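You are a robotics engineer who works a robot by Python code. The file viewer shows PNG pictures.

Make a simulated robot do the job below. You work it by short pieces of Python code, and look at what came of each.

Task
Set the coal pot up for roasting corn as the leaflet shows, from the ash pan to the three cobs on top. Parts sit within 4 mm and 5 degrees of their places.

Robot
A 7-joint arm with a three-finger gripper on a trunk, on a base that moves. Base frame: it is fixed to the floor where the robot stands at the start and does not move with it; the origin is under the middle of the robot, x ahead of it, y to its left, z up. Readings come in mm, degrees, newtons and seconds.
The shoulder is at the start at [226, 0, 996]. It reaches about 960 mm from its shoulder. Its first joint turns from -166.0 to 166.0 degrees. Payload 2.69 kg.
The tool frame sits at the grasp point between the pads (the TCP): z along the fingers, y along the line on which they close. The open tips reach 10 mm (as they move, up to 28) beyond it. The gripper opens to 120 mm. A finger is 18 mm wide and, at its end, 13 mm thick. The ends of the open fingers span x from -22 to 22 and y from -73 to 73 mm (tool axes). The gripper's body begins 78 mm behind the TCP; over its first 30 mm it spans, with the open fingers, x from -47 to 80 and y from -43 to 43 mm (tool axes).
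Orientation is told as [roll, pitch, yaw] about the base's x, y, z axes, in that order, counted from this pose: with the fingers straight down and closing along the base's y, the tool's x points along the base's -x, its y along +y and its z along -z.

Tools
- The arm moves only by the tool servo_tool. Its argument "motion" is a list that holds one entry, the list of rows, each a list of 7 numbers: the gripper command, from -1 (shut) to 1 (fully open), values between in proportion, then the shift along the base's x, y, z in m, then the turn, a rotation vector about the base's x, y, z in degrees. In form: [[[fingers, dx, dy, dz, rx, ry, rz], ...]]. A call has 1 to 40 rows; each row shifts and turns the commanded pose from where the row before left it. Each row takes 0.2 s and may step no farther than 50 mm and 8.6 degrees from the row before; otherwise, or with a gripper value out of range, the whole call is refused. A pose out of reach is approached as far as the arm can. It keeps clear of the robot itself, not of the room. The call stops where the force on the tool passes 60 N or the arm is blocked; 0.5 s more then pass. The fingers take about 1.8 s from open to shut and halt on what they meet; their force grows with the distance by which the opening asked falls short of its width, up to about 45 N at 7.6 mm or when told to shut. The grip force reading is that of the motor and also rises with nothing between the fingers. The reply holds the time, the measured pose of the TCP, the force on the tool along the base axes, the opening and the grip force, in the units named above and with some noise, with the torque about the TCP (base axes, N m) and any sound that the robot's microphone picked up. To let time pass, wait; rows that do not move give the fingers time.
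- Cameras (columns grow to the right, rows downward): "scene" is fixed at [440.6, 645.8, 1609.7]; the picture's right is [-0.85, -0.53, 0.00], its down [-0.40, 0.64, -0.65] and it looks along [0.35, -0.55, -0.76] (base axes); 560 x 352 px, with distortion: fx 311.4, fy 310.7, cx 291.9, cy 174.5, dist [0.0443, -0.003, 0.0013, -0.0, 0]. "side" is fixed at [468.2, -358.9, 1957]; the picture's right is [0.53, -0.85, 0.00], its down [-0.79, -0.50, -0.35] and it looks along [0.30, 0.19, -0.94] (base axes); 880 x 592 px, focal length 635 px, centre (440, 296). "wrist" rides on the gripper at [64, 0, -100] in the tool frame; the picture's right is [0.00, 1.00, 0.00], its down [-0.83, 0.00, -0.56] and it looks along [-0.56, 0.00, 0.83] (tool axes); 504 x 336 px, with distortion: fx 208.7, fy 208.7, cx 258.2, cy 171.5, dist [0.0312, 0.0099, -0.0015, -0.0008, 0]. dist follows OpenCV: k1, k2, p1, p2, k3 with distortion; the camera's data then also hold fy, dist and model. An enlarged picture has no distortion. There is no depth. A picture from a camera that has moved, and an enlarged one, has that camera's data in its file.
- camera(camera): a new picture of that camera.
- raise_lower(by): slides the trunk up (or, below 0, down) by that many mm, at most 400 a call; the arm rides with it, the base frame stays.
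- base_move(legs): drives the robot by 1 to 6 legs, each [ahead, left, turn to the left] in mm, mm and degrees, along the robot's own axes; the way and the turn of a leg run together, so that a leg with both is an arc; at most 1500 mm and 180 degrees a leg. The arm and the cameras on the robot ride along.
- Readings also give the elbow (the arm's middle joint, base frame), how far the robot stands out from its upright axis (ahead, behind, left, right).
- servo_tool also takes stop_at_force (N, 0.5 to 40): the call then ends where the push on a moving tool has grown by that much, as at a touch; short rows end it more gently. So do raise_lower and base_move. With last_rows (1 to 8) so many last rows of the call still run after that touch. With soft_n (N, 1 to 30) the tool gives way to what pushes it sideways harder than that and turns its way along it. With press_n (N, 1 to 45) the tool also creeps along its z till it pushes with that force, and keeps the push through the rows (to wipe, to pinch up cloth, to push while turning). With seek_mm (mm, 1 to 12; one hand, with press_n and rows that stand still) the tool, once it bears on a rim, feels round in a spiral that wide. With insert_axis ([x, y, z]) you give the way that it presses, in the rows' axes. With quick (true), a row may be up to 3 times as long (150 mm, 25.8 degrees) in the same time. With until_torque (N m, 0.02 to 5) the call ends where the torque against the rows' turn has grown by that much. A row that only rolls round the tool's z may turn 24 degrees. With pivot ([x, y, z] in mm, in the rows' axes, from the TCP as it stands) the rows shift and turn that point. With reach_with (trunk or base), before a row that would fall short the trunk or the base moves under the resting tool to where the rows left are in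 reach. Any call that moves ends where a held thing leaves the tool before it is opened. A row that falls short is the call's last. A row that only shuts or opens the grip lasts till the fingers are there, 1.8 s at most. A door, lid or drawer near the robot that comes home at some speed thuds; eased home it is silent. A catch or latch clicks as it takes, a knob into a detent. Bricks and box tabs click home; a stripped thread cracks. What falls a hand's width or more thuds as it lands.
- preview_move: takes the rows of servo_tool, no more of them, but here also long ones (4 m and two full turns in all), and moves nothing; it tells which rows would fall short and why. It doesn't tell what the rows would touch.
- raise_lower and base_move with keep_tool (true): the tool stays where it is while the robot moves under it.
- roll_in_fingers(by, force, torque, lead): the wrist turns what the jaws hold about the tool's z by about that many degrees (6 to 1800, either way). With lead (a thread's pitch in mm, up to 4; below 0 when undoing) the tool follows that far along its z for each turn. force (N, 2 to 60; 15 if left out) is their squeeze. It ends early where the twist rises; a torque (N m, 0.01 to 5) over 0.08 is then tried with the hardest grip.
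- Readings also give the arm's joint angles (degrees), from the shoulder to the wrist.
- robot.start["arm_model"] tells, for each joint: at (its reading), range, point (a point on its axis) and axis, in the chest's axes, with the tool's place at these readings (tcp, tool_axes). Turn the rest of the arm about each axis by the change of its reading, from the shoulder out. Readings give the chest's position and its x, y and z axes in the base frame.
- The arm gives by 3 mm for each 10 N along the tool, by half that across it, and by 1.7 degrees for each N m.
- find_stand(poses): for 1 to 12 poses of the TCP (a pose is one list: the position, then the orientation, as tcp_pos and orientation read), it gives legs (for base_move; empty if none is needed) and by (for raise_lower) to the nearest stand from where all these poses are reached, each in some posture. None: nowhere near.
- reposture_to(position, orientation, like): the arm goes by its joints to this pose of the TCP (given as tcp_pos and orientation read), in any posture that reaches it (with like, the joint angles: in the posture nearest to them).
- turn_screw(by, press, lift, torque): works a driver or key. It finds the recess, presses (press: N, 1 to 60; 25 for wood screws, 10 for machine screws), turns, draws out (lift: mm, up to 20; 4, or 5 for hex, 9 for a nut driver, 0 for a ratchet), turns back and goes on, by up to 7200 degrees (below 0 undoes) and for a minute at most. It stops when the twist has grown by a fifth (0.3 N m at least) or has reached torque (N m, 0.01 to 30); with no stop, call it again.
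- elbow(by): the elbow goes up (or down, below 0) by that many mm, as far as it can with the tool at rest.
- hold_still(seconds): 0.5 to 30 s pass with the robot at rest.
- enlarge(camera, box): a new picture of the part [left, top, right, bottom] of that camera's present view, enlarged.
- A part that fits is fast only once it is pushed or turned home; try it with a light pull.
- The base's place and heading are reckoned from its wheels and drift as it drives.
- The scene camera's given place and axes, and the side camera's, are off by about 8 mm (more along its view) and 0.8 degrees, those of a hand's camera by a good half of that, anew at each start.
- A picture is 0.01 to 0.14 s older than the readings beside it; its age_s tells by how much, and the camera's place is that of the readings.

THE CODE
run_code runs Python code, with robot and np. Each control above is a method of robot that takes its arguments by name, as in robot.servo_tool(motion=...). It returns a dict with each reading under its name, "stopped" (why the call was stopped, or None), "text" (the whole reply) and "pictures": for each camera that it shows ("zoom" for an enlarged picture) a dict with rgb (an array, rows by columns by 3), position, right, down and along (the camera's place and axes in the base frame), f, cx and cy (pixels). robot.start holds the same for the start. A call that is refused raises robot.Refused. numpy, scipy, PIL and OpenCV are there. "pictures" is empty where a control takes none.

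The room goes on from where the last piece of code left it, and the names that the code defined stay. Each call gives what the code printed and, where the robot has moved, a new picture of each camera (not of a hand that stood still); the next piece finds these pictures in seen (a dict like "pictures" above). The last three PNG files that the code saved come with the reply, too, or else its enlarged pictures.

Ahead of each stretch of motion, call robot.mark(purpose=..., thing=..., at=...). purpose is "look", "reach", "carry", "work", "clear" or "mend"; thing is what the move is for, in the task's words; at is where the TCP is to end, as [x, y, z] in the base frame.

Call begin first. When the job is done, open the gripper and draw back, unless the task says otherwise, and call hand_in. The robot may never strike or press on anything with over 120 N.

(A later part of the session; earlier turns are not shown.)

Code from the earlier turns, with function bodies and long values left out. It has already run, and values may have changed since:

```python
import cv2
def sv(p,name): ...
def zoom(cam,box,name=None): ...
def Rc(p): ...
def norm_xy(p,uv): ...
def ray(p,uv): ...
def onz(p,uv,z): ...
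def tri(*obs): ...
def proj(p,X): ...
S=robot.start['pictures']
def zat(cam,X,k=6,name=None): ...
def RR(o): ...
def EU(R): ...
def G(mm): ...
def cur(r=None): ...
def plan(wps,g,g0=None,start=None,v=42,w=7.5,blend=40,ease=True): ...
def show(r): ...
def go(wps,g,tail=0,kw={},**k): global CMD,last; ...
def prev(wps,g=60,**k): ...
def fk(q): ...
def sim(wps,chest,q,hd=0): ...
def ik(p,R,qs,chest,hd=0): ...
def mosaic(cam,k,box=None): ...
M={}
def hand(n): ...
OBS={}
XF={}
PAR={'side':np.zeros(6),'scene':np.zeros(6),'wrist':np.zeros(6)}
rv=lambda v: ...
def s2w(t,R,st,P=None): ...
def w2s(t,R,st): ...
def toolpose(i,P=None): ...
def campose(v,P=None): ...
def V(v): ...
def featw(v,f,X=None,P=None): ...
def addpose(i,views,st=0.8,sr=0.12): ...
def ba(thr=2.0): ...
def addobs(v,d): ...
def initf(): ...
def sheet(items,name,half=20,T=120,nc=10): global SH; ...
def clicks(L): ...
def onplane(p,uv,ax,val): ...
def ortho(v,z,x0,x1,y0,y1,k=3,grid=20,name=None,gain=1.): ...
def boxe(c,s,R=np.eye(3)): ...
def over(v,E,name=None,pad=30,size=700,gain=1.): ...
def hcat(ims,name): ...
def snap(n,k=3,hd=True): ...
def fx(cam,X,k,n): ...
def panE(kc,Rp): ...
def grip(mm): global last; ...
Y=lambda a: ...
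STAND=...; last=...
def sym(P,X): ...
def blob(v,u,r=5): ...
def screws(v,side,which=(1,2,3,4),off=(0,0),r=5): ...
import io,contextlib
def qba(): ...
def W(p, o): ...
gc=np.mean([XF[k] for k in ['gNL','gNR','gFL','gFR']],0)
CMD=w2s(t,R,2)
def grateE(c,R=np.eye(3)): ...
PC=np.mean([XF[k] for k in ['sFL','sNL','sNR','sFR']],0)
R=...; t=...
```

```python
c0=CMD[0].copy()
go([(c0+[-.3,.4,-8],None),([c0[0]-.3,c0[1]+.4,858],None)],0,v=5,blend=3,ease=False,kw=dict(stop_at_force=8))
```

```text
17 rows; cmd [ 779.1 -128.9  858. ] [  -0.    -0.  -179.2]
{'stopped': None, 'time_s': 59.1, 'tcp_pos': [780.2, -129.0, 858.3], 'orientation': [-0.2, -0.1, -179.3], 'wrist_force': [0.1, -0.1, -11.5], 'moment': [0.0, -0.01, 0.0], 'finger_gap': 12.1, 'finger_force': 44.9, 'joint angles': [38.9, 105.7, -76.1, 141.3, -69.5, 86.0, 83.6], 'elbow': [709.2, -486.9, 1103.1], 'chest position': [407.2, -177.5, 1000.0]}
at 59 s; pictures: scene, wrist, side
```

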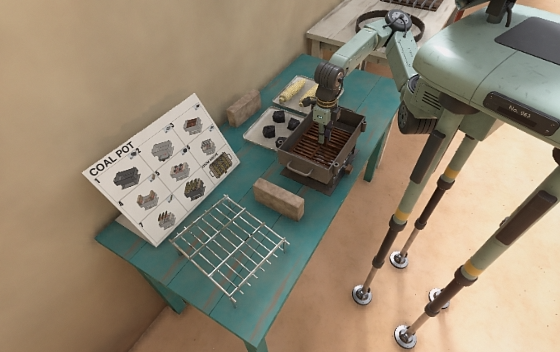

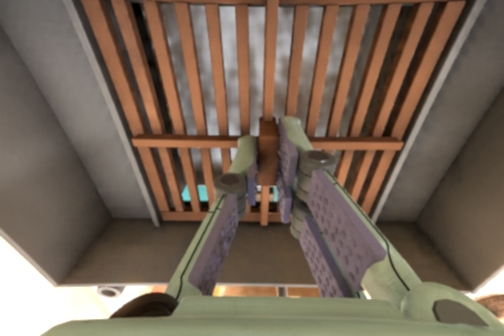

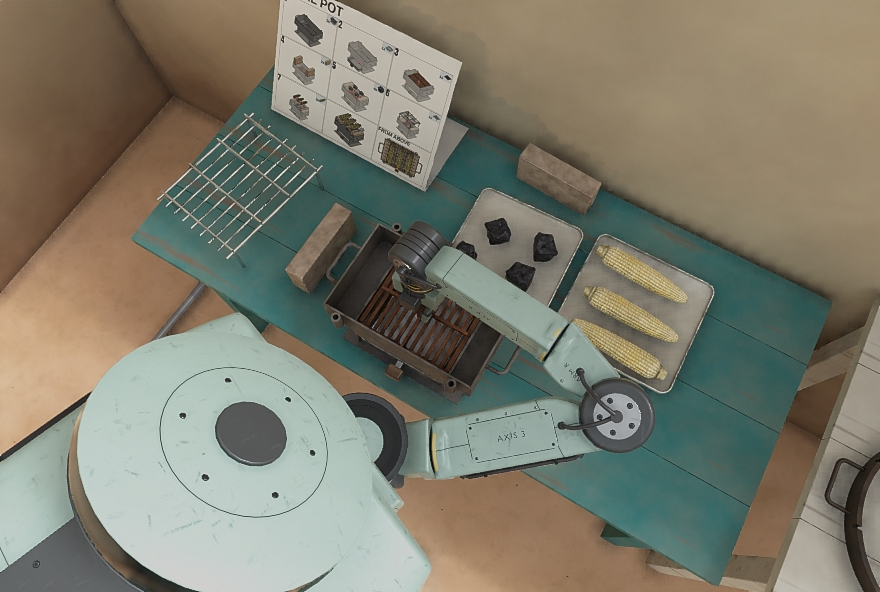

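```python
go([(CMD[0]+[0,0,-9],None)],0,v=2.5,ease=False,kw=dict(stop_at_force=8))
snap(15);sv(M['w15']['rgb'][:880],'a.png')
```

```text
4 rows; cmd [ 780.7 -130.   858.2] [  -0.1   -0.2 -179.1]
{'stopped': "stopped in row 3: the force on the tool changed by as much as was asked; the commanded pose now lies on the row's line, as far along as the tool got", 'time_s': 60.2, 'tcp_pos': [780.7, -130.0, 858.2], 'orientation': [-0.1, -0.2, -179.1], 'wrist_force': [0.2, 0.6, -11.6], 'moment': [0.0, 0.0, -0.02], 'finger_gap': 12.1, 'finger_force': 44.9, 'joint angles': [38.8, 105.7, -76.3, 141.2, -69.4, 86.0, 83.5], 'elbow': [709.2, -486.9, 1103.1], 'chest position': [407.1, -177.5, 999.9]}
pose 15 [ 780.8 -130.6  858.2] [-0.04, -0.19, -179.03] cmd diff [ 0.1 -0.6 -0. ] [-0.06, -0.01, 0.07]
at 60 s; pictures: scene, wrist, side, a.png
```

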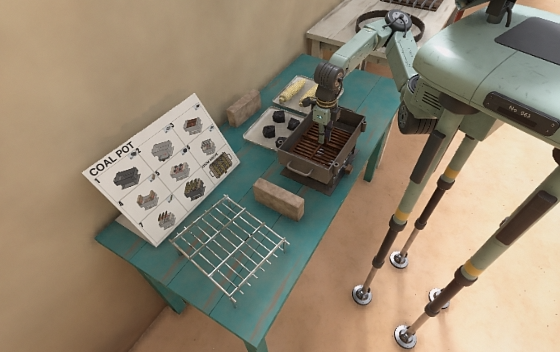

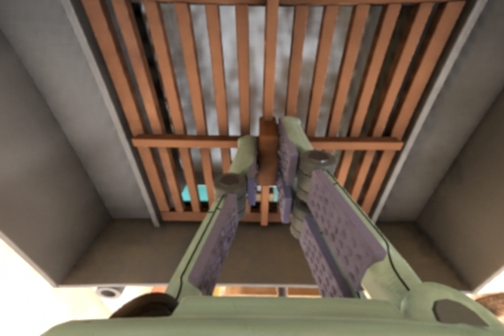

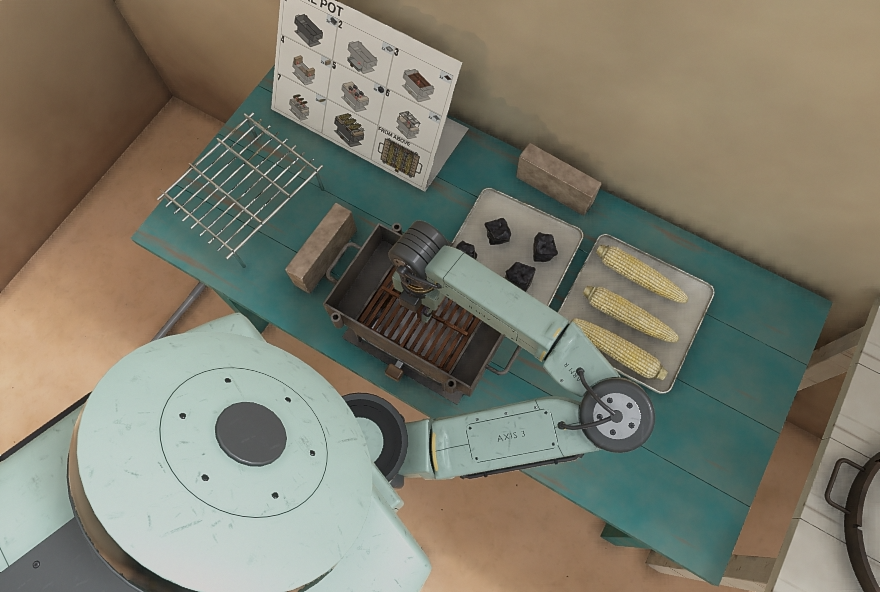

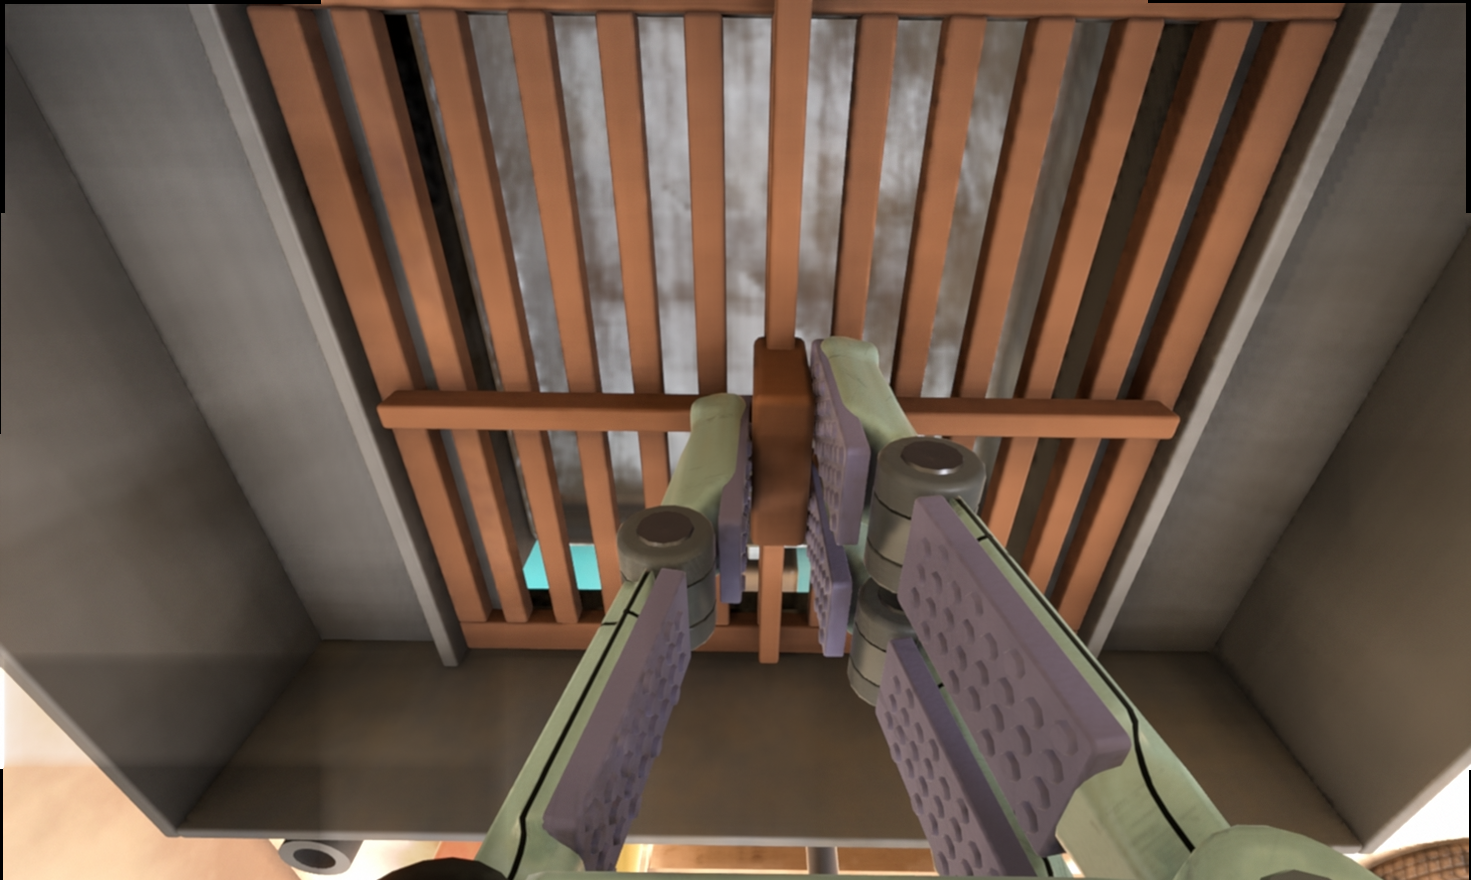

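```python
addobs('w15',dict(sNL=(315,857),pNL=(166,835)))
for v in ['hscene13','hscene14','hscene15']:screws(v,'t')
sheet([('w14','sNL'),('w14','pNL'),('w14','pNR'),('w15','sNL'),('w15','pNL'),('w15','pNR')]+[(v,'@t%d'%i) for v in ['hscene13','hscene14','hscene15'] for i in (1,2,3,4)],'b.png',half=20,T=150,nc=6)
robot.mark(purpose='clear',thing='grate',at=[782,-120,930])
go([(CMD[0]+[-.5,.5,-2.5],None)],0);grip(30)
fx('side',[800,127,780],5,'t1');fx('scene',[800,127,780],6,'t2')
hcat([ortho('t1',801,700,900,90,170,3,grid=10),ortho('t2',801,700,900,90,170,3,grid=10)],'a.png')
```

```text
1 rows; cmd [ 780.2 -129.5  855.7] [  -0.1   -0.2 -179.1]
{'stopped': None, 'time_s': 60.6, 'tcp_pos': [780.4, -129.9, 858.1], 'orientation': [-0.1, -0.2, -179.1], 'wrist_force': [1.7, -0.9, -4.4], 'moment': [-0.02, 0.14, 0.08], 'finger_gap': 12.1, 'finger_force': 44.7, 'joint angles': [38.8, 105.7, -76.3, 141.3, -69.4, 86.0, 83.6], 'elbow': [709.2, -486.9, 1103.1], 'chest position': [407.0, -177.5, 1000.2]}
{'stopped': None, 'time_s': 61.8, 'tcp_pos': [780.4, -129.8, 858.3], 'orientation': [-0.1, -0.2, -179.1], 'wrist_force': [0.8, 0.0, -0.2], 'moment': [0.03, -0.04, 0.0], 'finger_gap': 29.6, 'finger_force': 0.0, 'joint angles': [38.8, 105.7, -76.4, 141.2, -69.4, 85.9, 83.5], 'elbow': [709.2, -486.9, 1103.1], 'chest position': [406.7, -177.5, 1000.1]}
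at 62 s; pictures: scene, wrist, side, b.png, a.png
```

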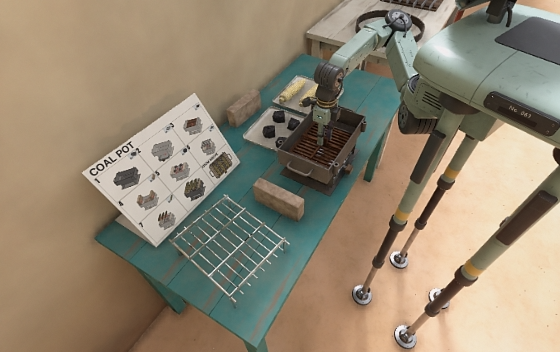

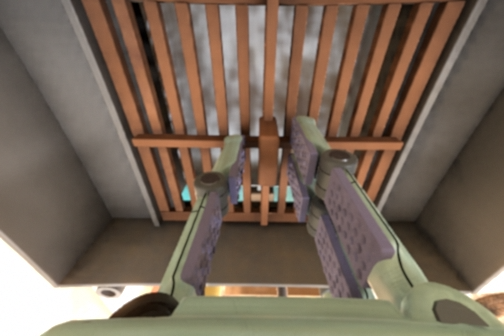

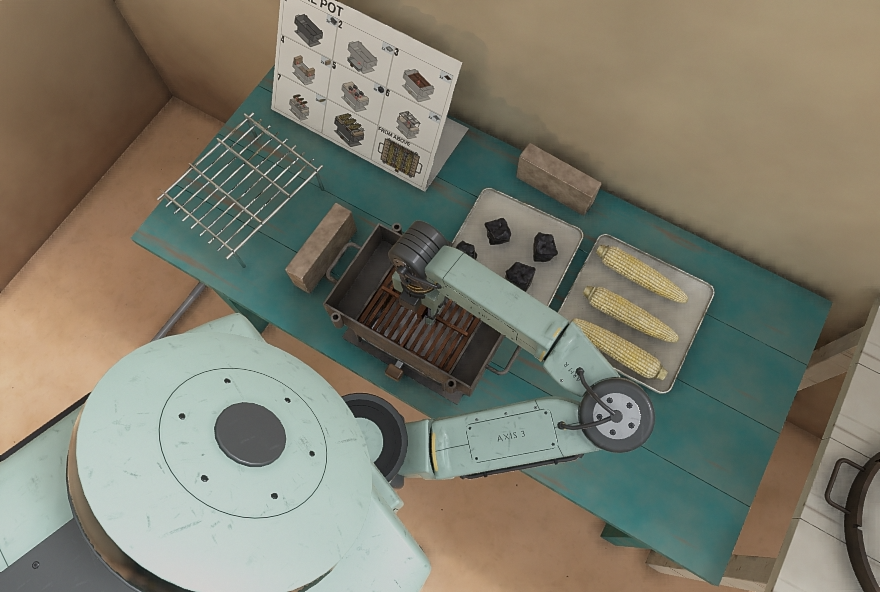

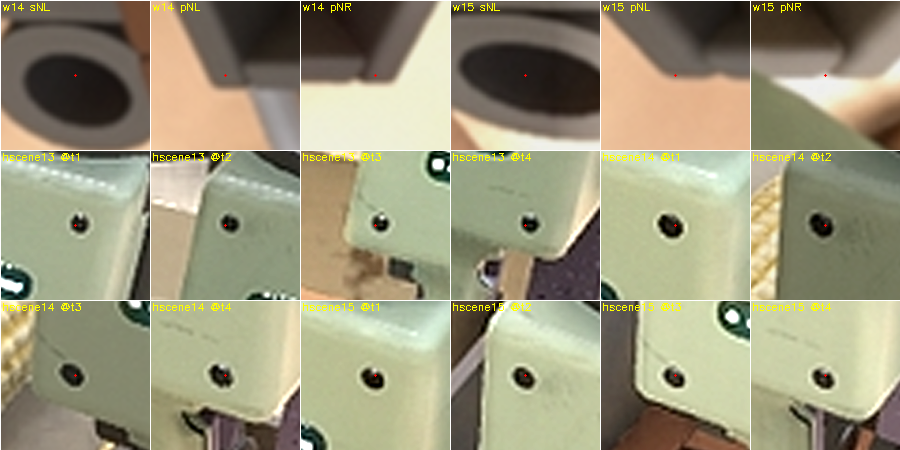

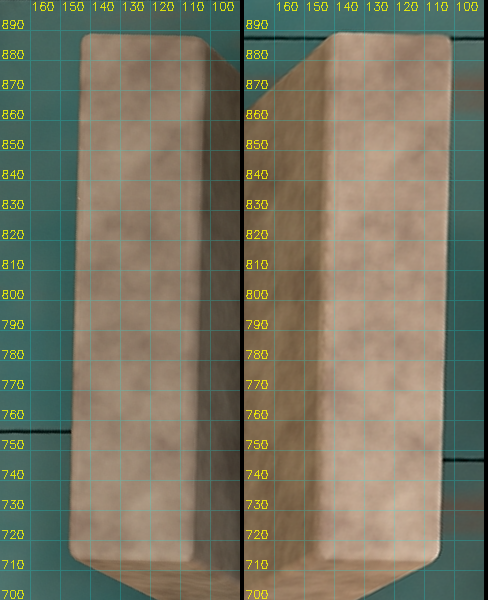

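```python
clicks([(77,90),(212,88),(397,84),(538,80),(672,78),(878,79)]);qba()
for k in ['side','scene','wrist','st2']:print(k,PAR[k].round(2).tolist())
PC=np.mean([XF[k] for k in ['sFL','sNL','sNR','sFR']],0);print(PC)
def go2(wps,g0,g1,n0,**k):
    """like go, with the opening changed from g0 to g1 after n0 rows"""
    global last,CMD
    rows,poses=plan(wps,g1,**k)
    for r_ in rows[:n0]:r_[0]=G(g0)
    pr=robot.preview_move(motion=[rows])
    if 'would fall short' in pr: print(pr['text']);raise RuntimeError('short')
    last=robot.servo_tool(motion=[rows]);CMD=cur() if last['stopped'] else poses[-1];print(len(rows),'rows; cmd',CMD[0],EU(CMD[1]));show(last)
def show(r):
    print({k:r[k] for k in ['stopped','time_s','tcp_pos','orientation','wrist_force','moment','finger_gap','finger_force','joint angles','elbow'] if k in r})
    for l in r['text'].split('\n'):
        if l.split(':')[0] not in robot.start: print('  >',l)
b1=np.array([801,124,801.5])
robot.mark(purpose='reach',thing='first brick',at=list(W(b1+[0,0,14],Y(-181.3))[0]))
go2([W([773,-136,930],Y(-180)),W(b1+[0,0,125],Y(-181.3)),W(b1+[0,0,46],Y(-181.3))],30,60,3,blend=45)
snap(16)
E=boxe(b1-[0,0,41.5],[175,41,83],rv([0,0,-1.3]));over('w16',E,'a.png',size=900,pad=350)
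```

```text
[]
side [-9.95, -11.62, -3.03, 0.3, 0.52, -1.65]
scene [7.48, -13.64, -6.67, 0.12, -0.14, -1.66]
wrist [2.33, -6.36, 1.07, 0.29, -0.26, -0.57]
st2 [-6.95, -8.66, -0.05, 0.0, -0.0, -0.84]
[ 771.8 -138.2  873.8]
12 rows; cmd [804.1 133.  847.6] [  0.   -0.  179.5]
{'stopped': None, 'time_s': 64.7, 'tcp_pos': [802.7, 133.3, 847.3], 'orientation': [0.0, 0.3, 179.3], 'wrist_force': [0.1, 1.1, -0.8], 'moment': [0.01, 0.01, 0.02], 'finger_gap': 59.4, 'finger_force': 0.0, 'joint angles': [-11.2, 104.4, -87.5, 111.5, -76.0, 87.1, 104.1], 'elbow': [850.0, -224.1, 1090.7]}
  > joints allow a turn about the tool's z of: [70.0, -270.0]
pose 16 [803.2 132.9 847.2] [0.01, 0.29, 179.45] cmd diff [-0.9 -0.1 -0.4] [-0.01, -0.29, -0.09]
at 65 s; pictures: scene, wrist, side, a.png
```

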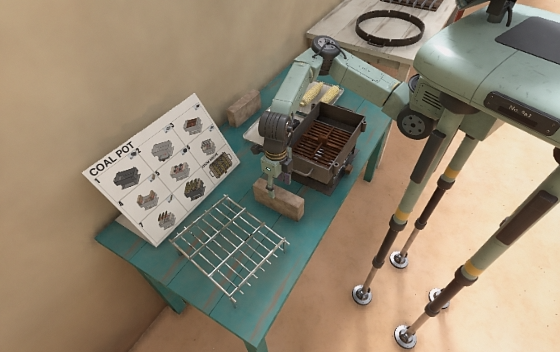

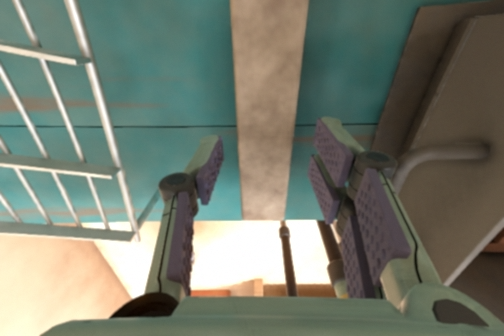

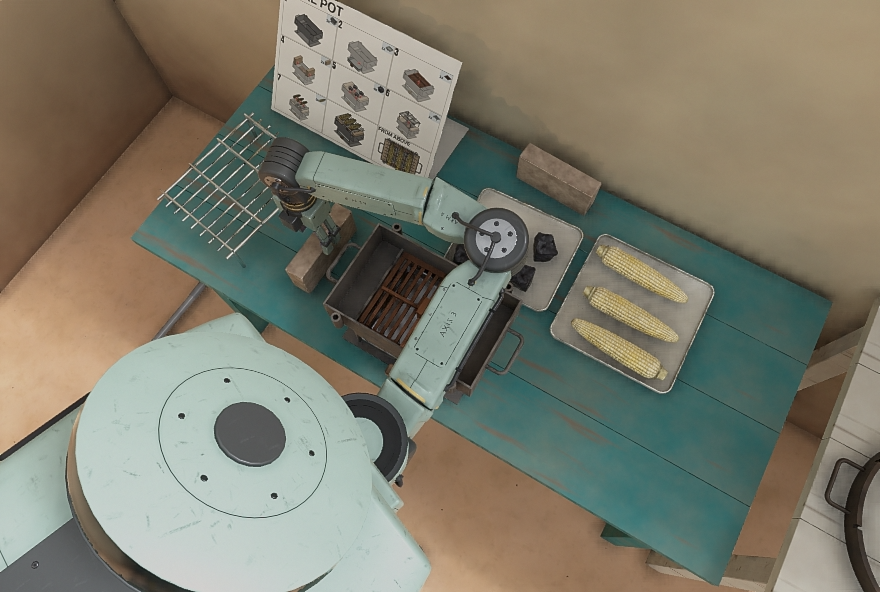

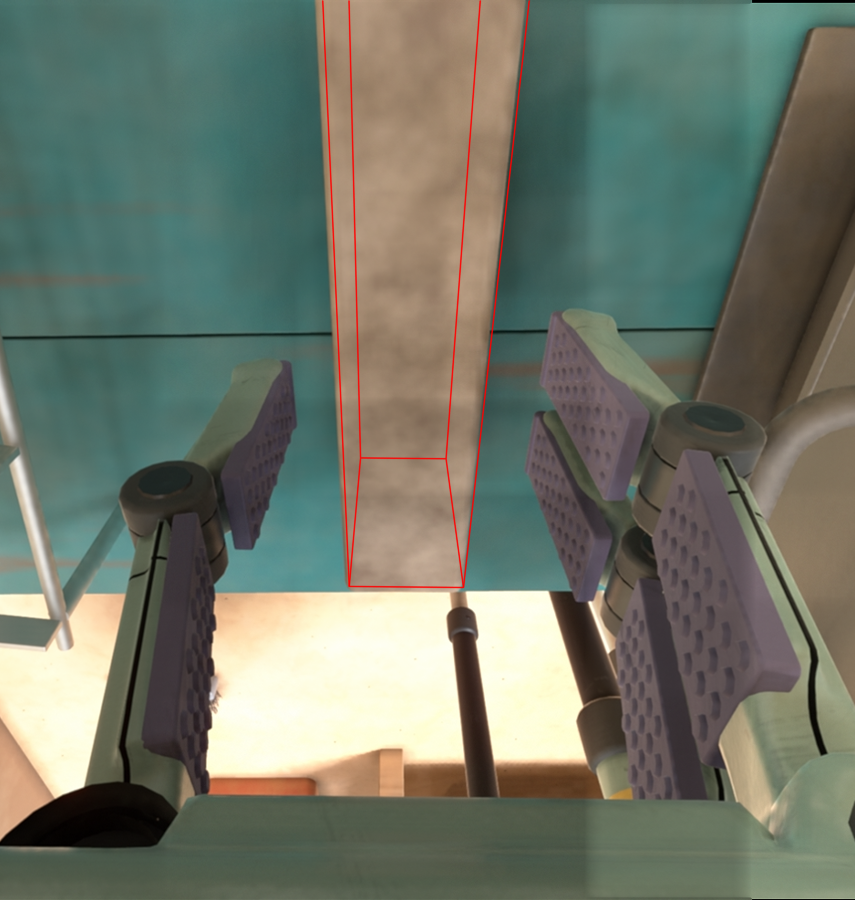

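```python
go([W([801,124.7,815.7],Y(-181.2))],54,v=22);grip(0)
bayL=np.array([PC[0],PC[1]+126.7,891.]);bayR=np.array([PC[0],PC[1]-126.7,891.])
if 36<last['finger_gap']<45:
    robot.mark(purpose='carry',thing='first brick',at=list(W(bayL+[0,0,14],Y(-180))[0]))
    go2([W([800,122,1000],Y(-181)),W(bayL+[0,10,106],Y(-180)),W(bayL+[0,0,92],Y(-180))],0,0,0,blend=45,v=36)
    snap(17)
    def brickE(n): t,R=toolpose(str(n));return boxe(t+R@[0,0,14+41.5],[175,41,83],R)
    potE=boxe(PC-[0,0,32],[189.5,306.5,63]);E=brickE(17)
    fx('side',bayL+[0,0,20],5,'t1');fx('scene',bayL+[0,0,20],5,'t2')
    hcat([over('w17',E+potE,size=900),over('t2',E,size=500,pad=70)],'a.png');over('t1',E+potE,'b.png',size=880)
```

```text
4 rows; cmd [804.1 133.7 815.8] [  0.   -0.  179.6]
{'stopped': None, 'time_s': 65.9, 'tcp_pos': [801.8, 133.5, 815.9], 'orientation': [0.0, 0.5, 179.3], 'wrist_force': [-1.1, 0.5, 0.0], 'moment': [-0.01, 0.01, 0.02], 'finger_gap': 53.5, 'finger_force': 0.0, 'joint angles': [-11.6, 102.5, -90.8, 112.4, -79.1, 84.6, 104.8], 'elbow': [854.6, -220.2, 1081.2]}
  > joints allow a turn about the tool's z of: [70.0, -270.0]
{'stopped': None, 'time_s': 66.8, 'tcp_pos': [801.9, 133.6, 815.8], 'orientation': [0.0, 0.5, 179.3], 'wrist_force': [0.1, 0.5, 0.0], 'moment': [0.0, 0.01, 0.01], 'finger_gap': 42.1, 'finger_force': 42.6, 'joint angles': [-11.6, 102.5, -90.8, 112.4, -79.1, 84.6, 104.8], 'elbow': [853.0, -220.7, 1078.0]}
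  > mean force: [-0.05, 0.15, 0.25]
  > joints allow a turn about the tool's z of: [70.0, -270.0]
11 rows; cmd [776.9  -2.9 983.1] [   0.    -0.  -179.2]
{'stopped': None, 'time_s': 69.4, 'tcp_pos': [775.0, -4.0, 981.0], 'orientation': [0.0, 0.0, -179.7], 'wrist_force': [0.2, 0.3, -11.2], 'moment': [0.01, 0.01, 0.0], 'finger_gap': 42.1, 'finger_force': 44.1, 'joint angles': [11.4, 109.4, -63.1, 122.9, -58.8, 100.3, 99.4], 'elbow': [807.2, -353.7, 1135.3]}
  > joints allow a turn about the tool's z of: [80.0, -280.0]
pose 17 [775.6  -3.8 981.2] [0.03, 0.03, -179.48] cmd diff [-1.2 -0.9 -1.8] [-0.03, -0.03, -0.32]
at 69 s; pictures: scene, wrist, side, a.png, b.png
```

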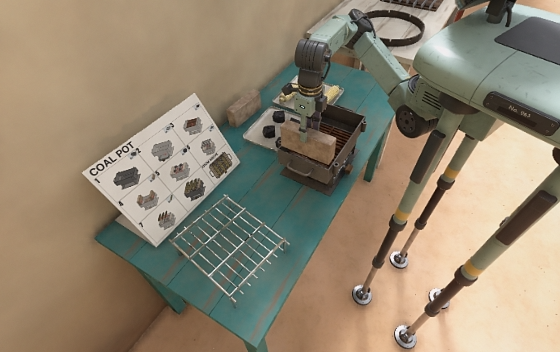

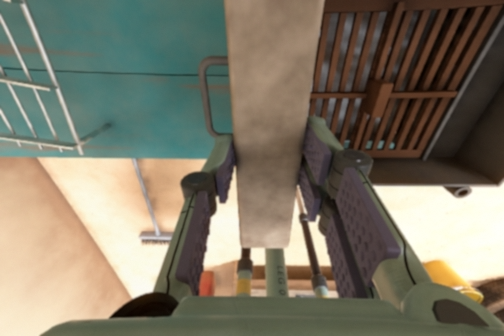

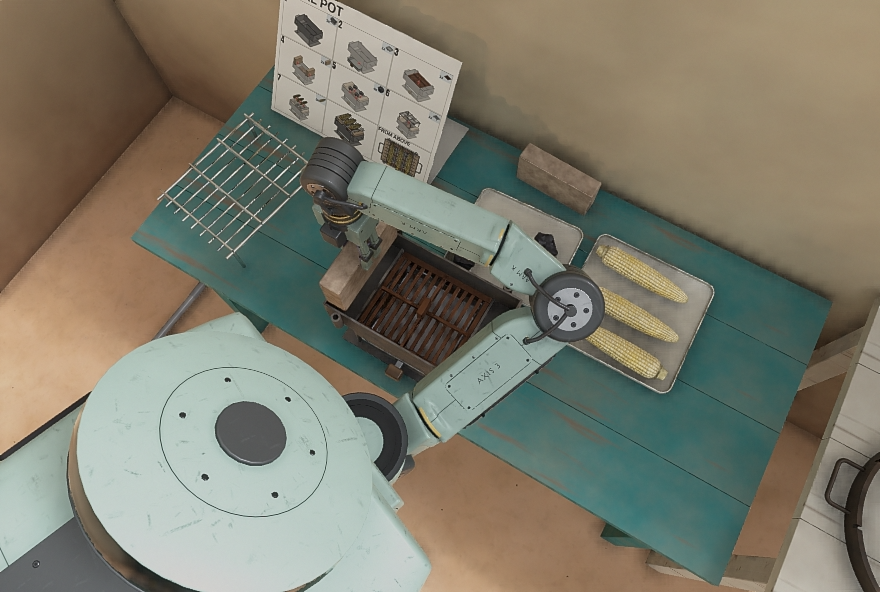

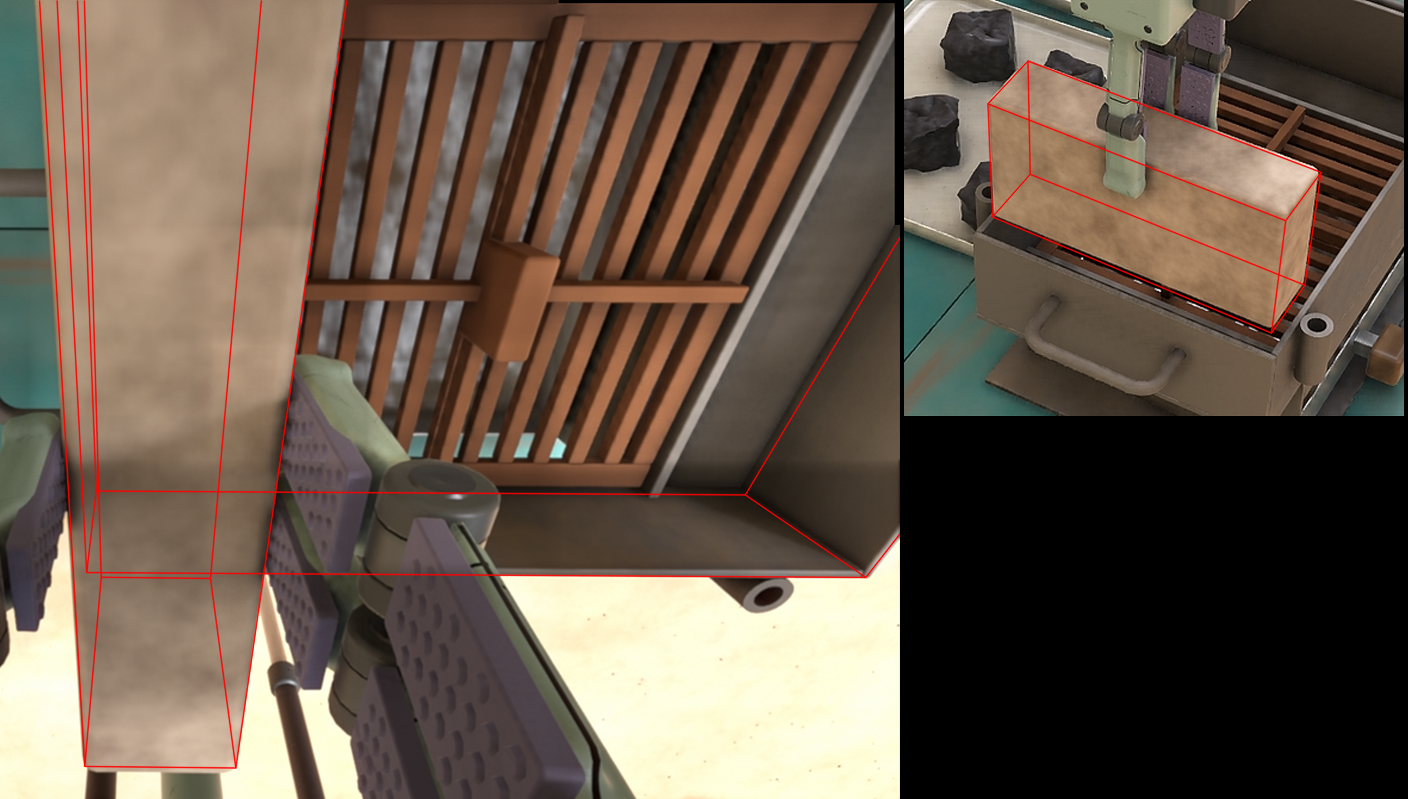

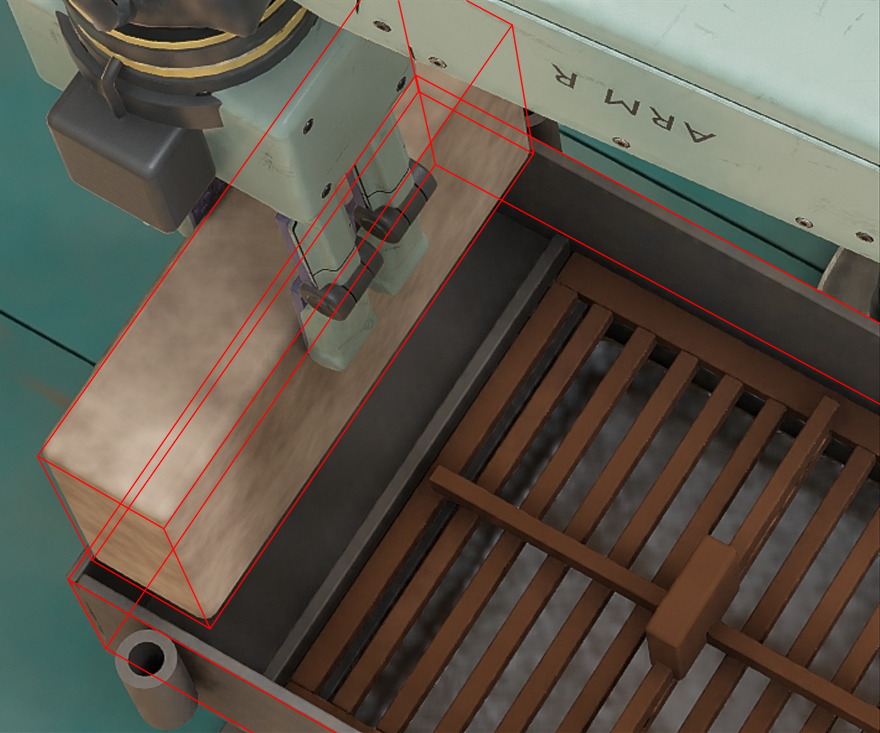

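```python
c0=CMD[0].copy();Rn=rv([0,0,.2])@CMD[1]
go([(c0+[1,.3,-6],Rn),([c0[0]+1,c0[1]+.3,899],Rn)],0,v=5,blend=3,ease=False,kw=dict(stop_at_force=8))
snap(18);hcat([M['hside18']['rgb'],M['hscene18']['rgb']],'a.png')
```

```text
17 rows; cmd [776.5  -0.6 904.2] [   0.     0.3 -179. ]
{'stopped': "stopped in row 17: the force on the tool changed by as much as was asked; the commanded pose now lies on the row's line, as far along as the tool got", 'time_s': 73.5, 'tcp_pos': [776.5, -0.6, 904.2], 'orientation': [0.0, 0.3, -179.0], 'wrist_force': [0.1, 1.0, -10.8], 'moment': [-0.01, 0.02, 0.01], 'finger_gap': 42.1, 'finger_force': 44.3, 'joint angles': [11.5, 104.5, -72.1, 129.4, -67.7, 94.2, 100.8], 'elbow': [814.8, -359.6, 1102.1]}
  > joints allow a turn about the tool's z of: [80.0, -280.0]
  > stopped in row 17: the force on the tool changed by as much as was asked; the commanded pose now lies on the row's line, as far along as the tool got
pose 18 [776.6  -1.  904.5] [-0.01, 0.28, -178.95] cmd diff [ 0.1 -0.4  0.3] [0.01, 0.02, 0.05]
at 74 s; pictures: scene, wrist, side, a.png
```

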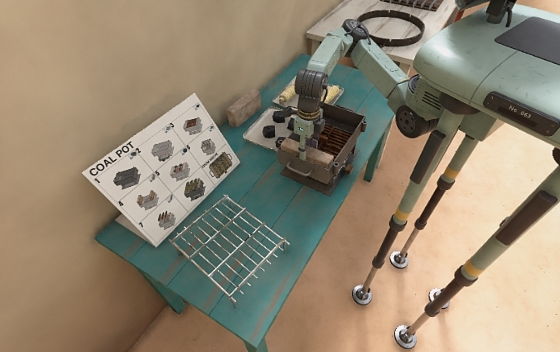

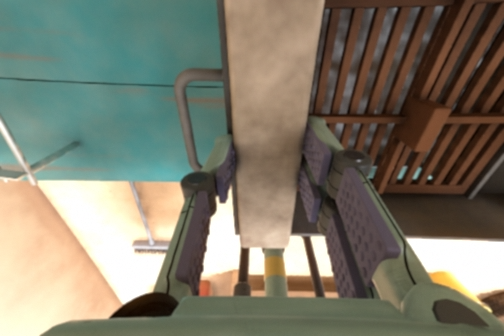

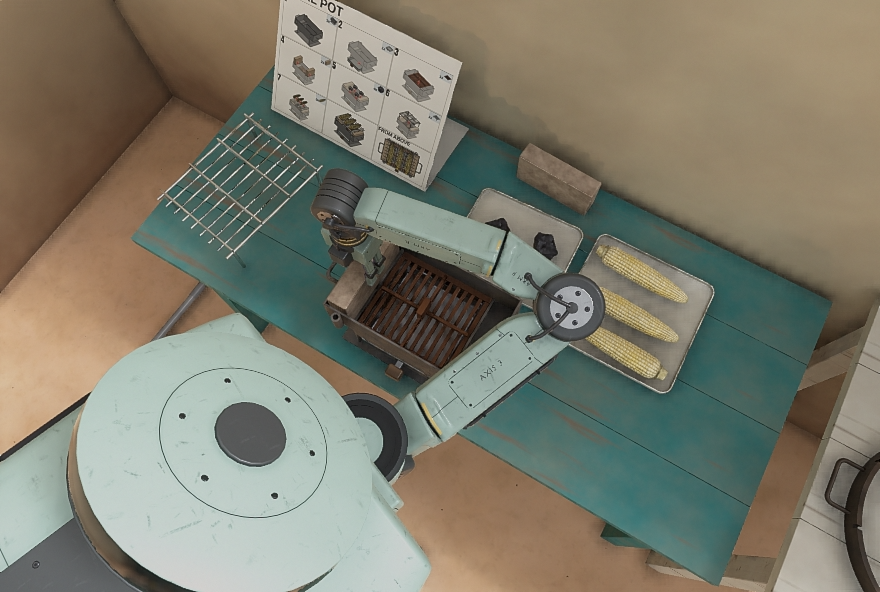

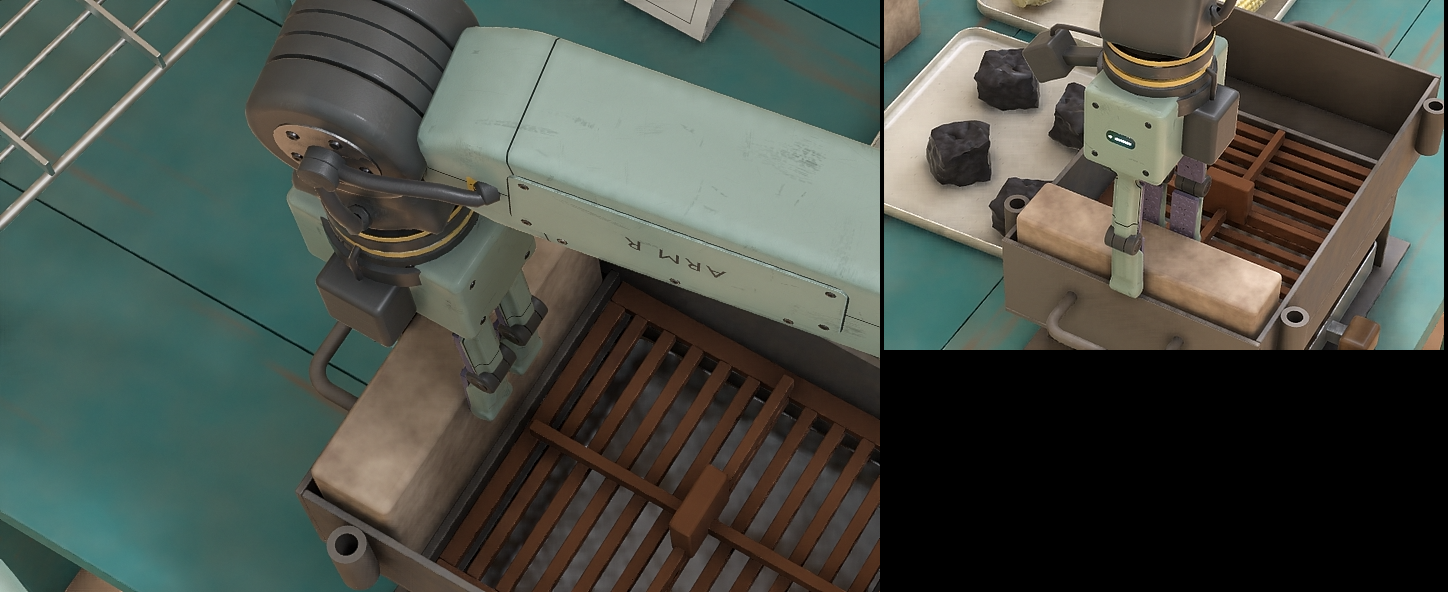

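```python
robot.mark(purpose='clear',thing='first brick',at=[780,-5,945])
grip(58)
for v in ['hscene16','hscene17','hscene18']:screws(v,'t')
for v in ['hside16','hside17']:screws(v,'s',r=6)
def hole(v,f,r):
    g=M[v]['rgb'].astype(float).mean(2);u=proj(V(v),XF[f])[0];x,y=int(round(u[0])),int(round(u[1]));w=g[y-r:y+r+1,x-r:x+r+1]
    c=w[r-2:r+3,r-2:r+3].mean();th=c+22;n,lab=cv2.connectedComponents((w<th).astype(np.uint8));yy,xx=np.nonzero(lab==lab[r,r]);OBS[v,f]=(x-r+xx.mean(),y-r+yy.mean());print(v,f,len(xx),np.array(OBS[v,f])-u)
hole('w17','sNR',25)
qba()
for k in ['side','scene','wrist','st2']:print(k,PAR[k].round(2).tolist())
M['S']=dict(S['side'],cam='side');M['C']=dict(S['scene'],cam='scene')
print('wall foot',onz(V('S'),(175,96),0),onz(V('S'),(225,122),0),onz(V('C'),(128,351),0),onz(V('C'),(165,305),0),onz(V('S'),(790,425),0))
fx('side',[1190,-216,790],6,'t1');fx('scene',[1190,-216,790],6,'t2')
sv(np.vstack([ortho(v,802,1150,1230,-320,-110,4,grid=10) for v in ['t1','t2']]),'a.png')
```

```text
{'stopped': None, 'time_s': 74.3, 'tcp_pos': [776.9, -0.5, 904.2], 'orientation': [0.0, 0.3, -179.0], 'wrist_force': [-0.8, 0.2, 0.4], 'moment': [0.04, 0.01, 0.04], 'finger_gap': 57.3, 'finger_force': 0.2, 'joint angles': [11.5, 104.5, -72.1, 129.3, -67.8, 94.1, 100.7], 'elbow': [814.8, -359.6, 1102.1]}
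  > mean force: [-0.04, -0.11, -3.12]
  > joints allow a turn about the tool's z of: [80.0, -280.0]
w17 sNR 294 [-0.3  0.4]
["hside17 4 rms mm 1.05 [('@s2', [1.5, -5.3])]"]
side [-9.42, -12.73, -2.44, 0.35, 0.55, -1.63]
scene [7.19, -13.49, -6.76, 0.11, -0.14, -1.64]
wrist [2.37, -6.43, 1.01, 0.28, -0.27, -0.59]
st2 [-7.33, -8.61, -0.05, -0.0, -0.0, -0.79]
wall foot [1258.  1269.4    0. ] [1259.5 1037.1    0. ] [1258.2  715.3    0. ] [1262.4  491.3    0. ] [ 1246.5 -1117.6     0. ]
at 74 s; pictures: scene, wrist, side, a.png
```

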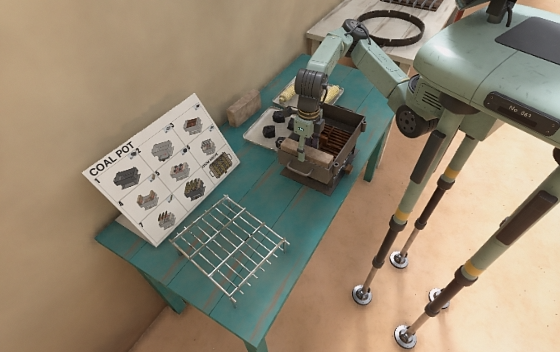

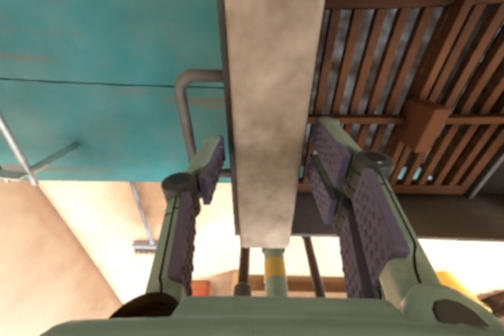

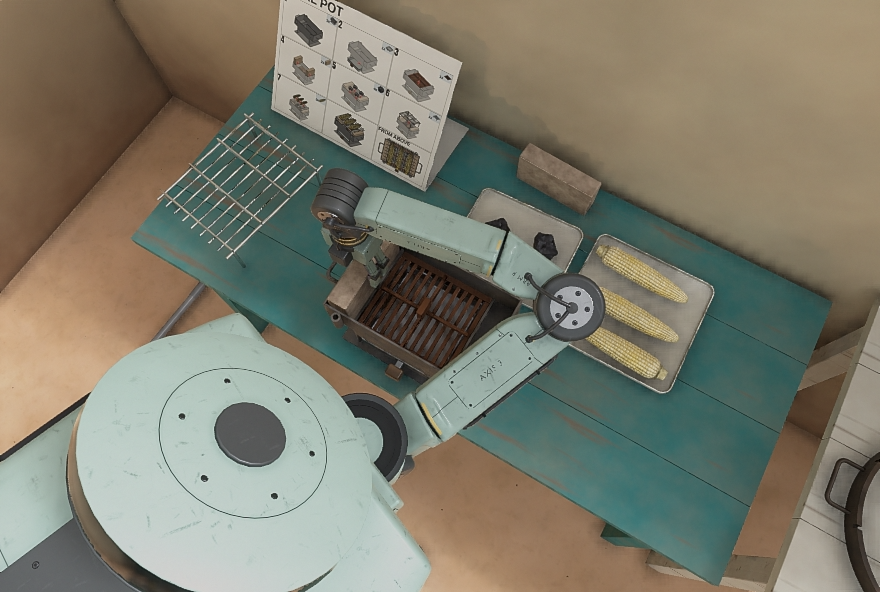

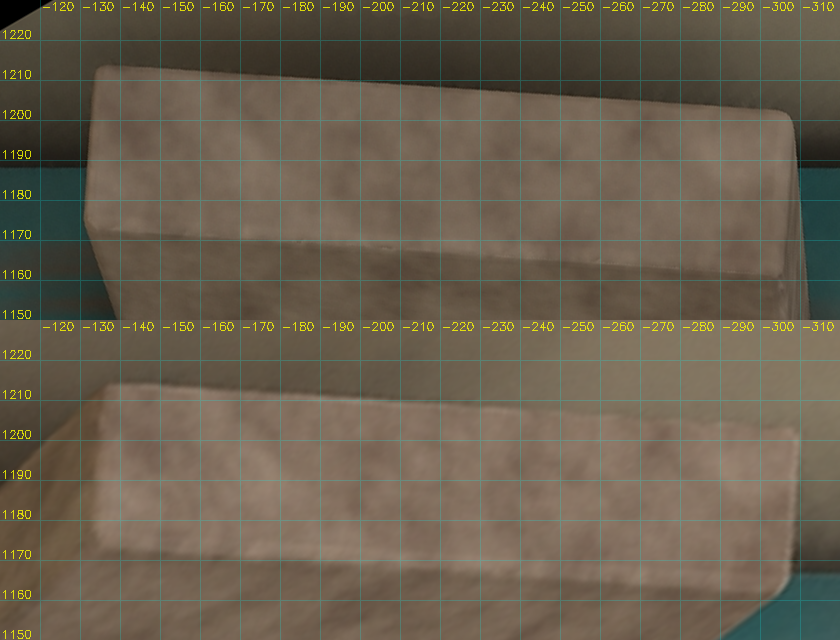

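```python
del OBS['hside17','@s2']
b2=np.array([1187.3,-220,802])
robot.mark(purpose='reach',thing='second brick',at=list(W(b2+[0,0,14],Y(-93.9))[0]))
go2([(CMD[0]+[0,0,42],None),W([1130,-205,900],Y(-98)),W(b2+[0,0,47],Y(-93.9))],58,58,0,blend=25)
snap(19)
E=boxe(b2-[0,0,41.5],[175,42,83],rv([0,0,-93.9]));over('w19',E,'a.png',size=1000,pad=450);hcat([M['hside19']['rgb'],M['hscene19']['rgb']],'b.png')
```

```text
16 rows; cmd [1195.7 -205.7  849. ] [ -0.    0.  -93.1]
{'stopped': None, 'time_s': 77.9, 'tcp_pos': [1195.5, -207.3, 848.9], 'orientation': [-0.2, -0.1, -93.2], 'wrist_force': [-0.3, -0.9, 0.0], 'moment': [-0.03, -0.01, -0.02], 'finger_gap': 57.3, 'finger_force': 0.1, 'joint angles': [0.9, 96.3, -86.9, 40.9, -88.2, 96.9, -65.9], 'elbow': [846.1, -303.6, 1039.6]}
  > joints allow a turn about the tool's z of: [230.0, -100.0]
pose 19 [1194.2 -206.5  849.4] [-0.11, -0.07, -93.07] cmd diff [-1.5 -0.8  0.3] [-0.06, 0.11, 0.04]
at 78 s; pictures: scene, wrist, side, a.png, b.png
```

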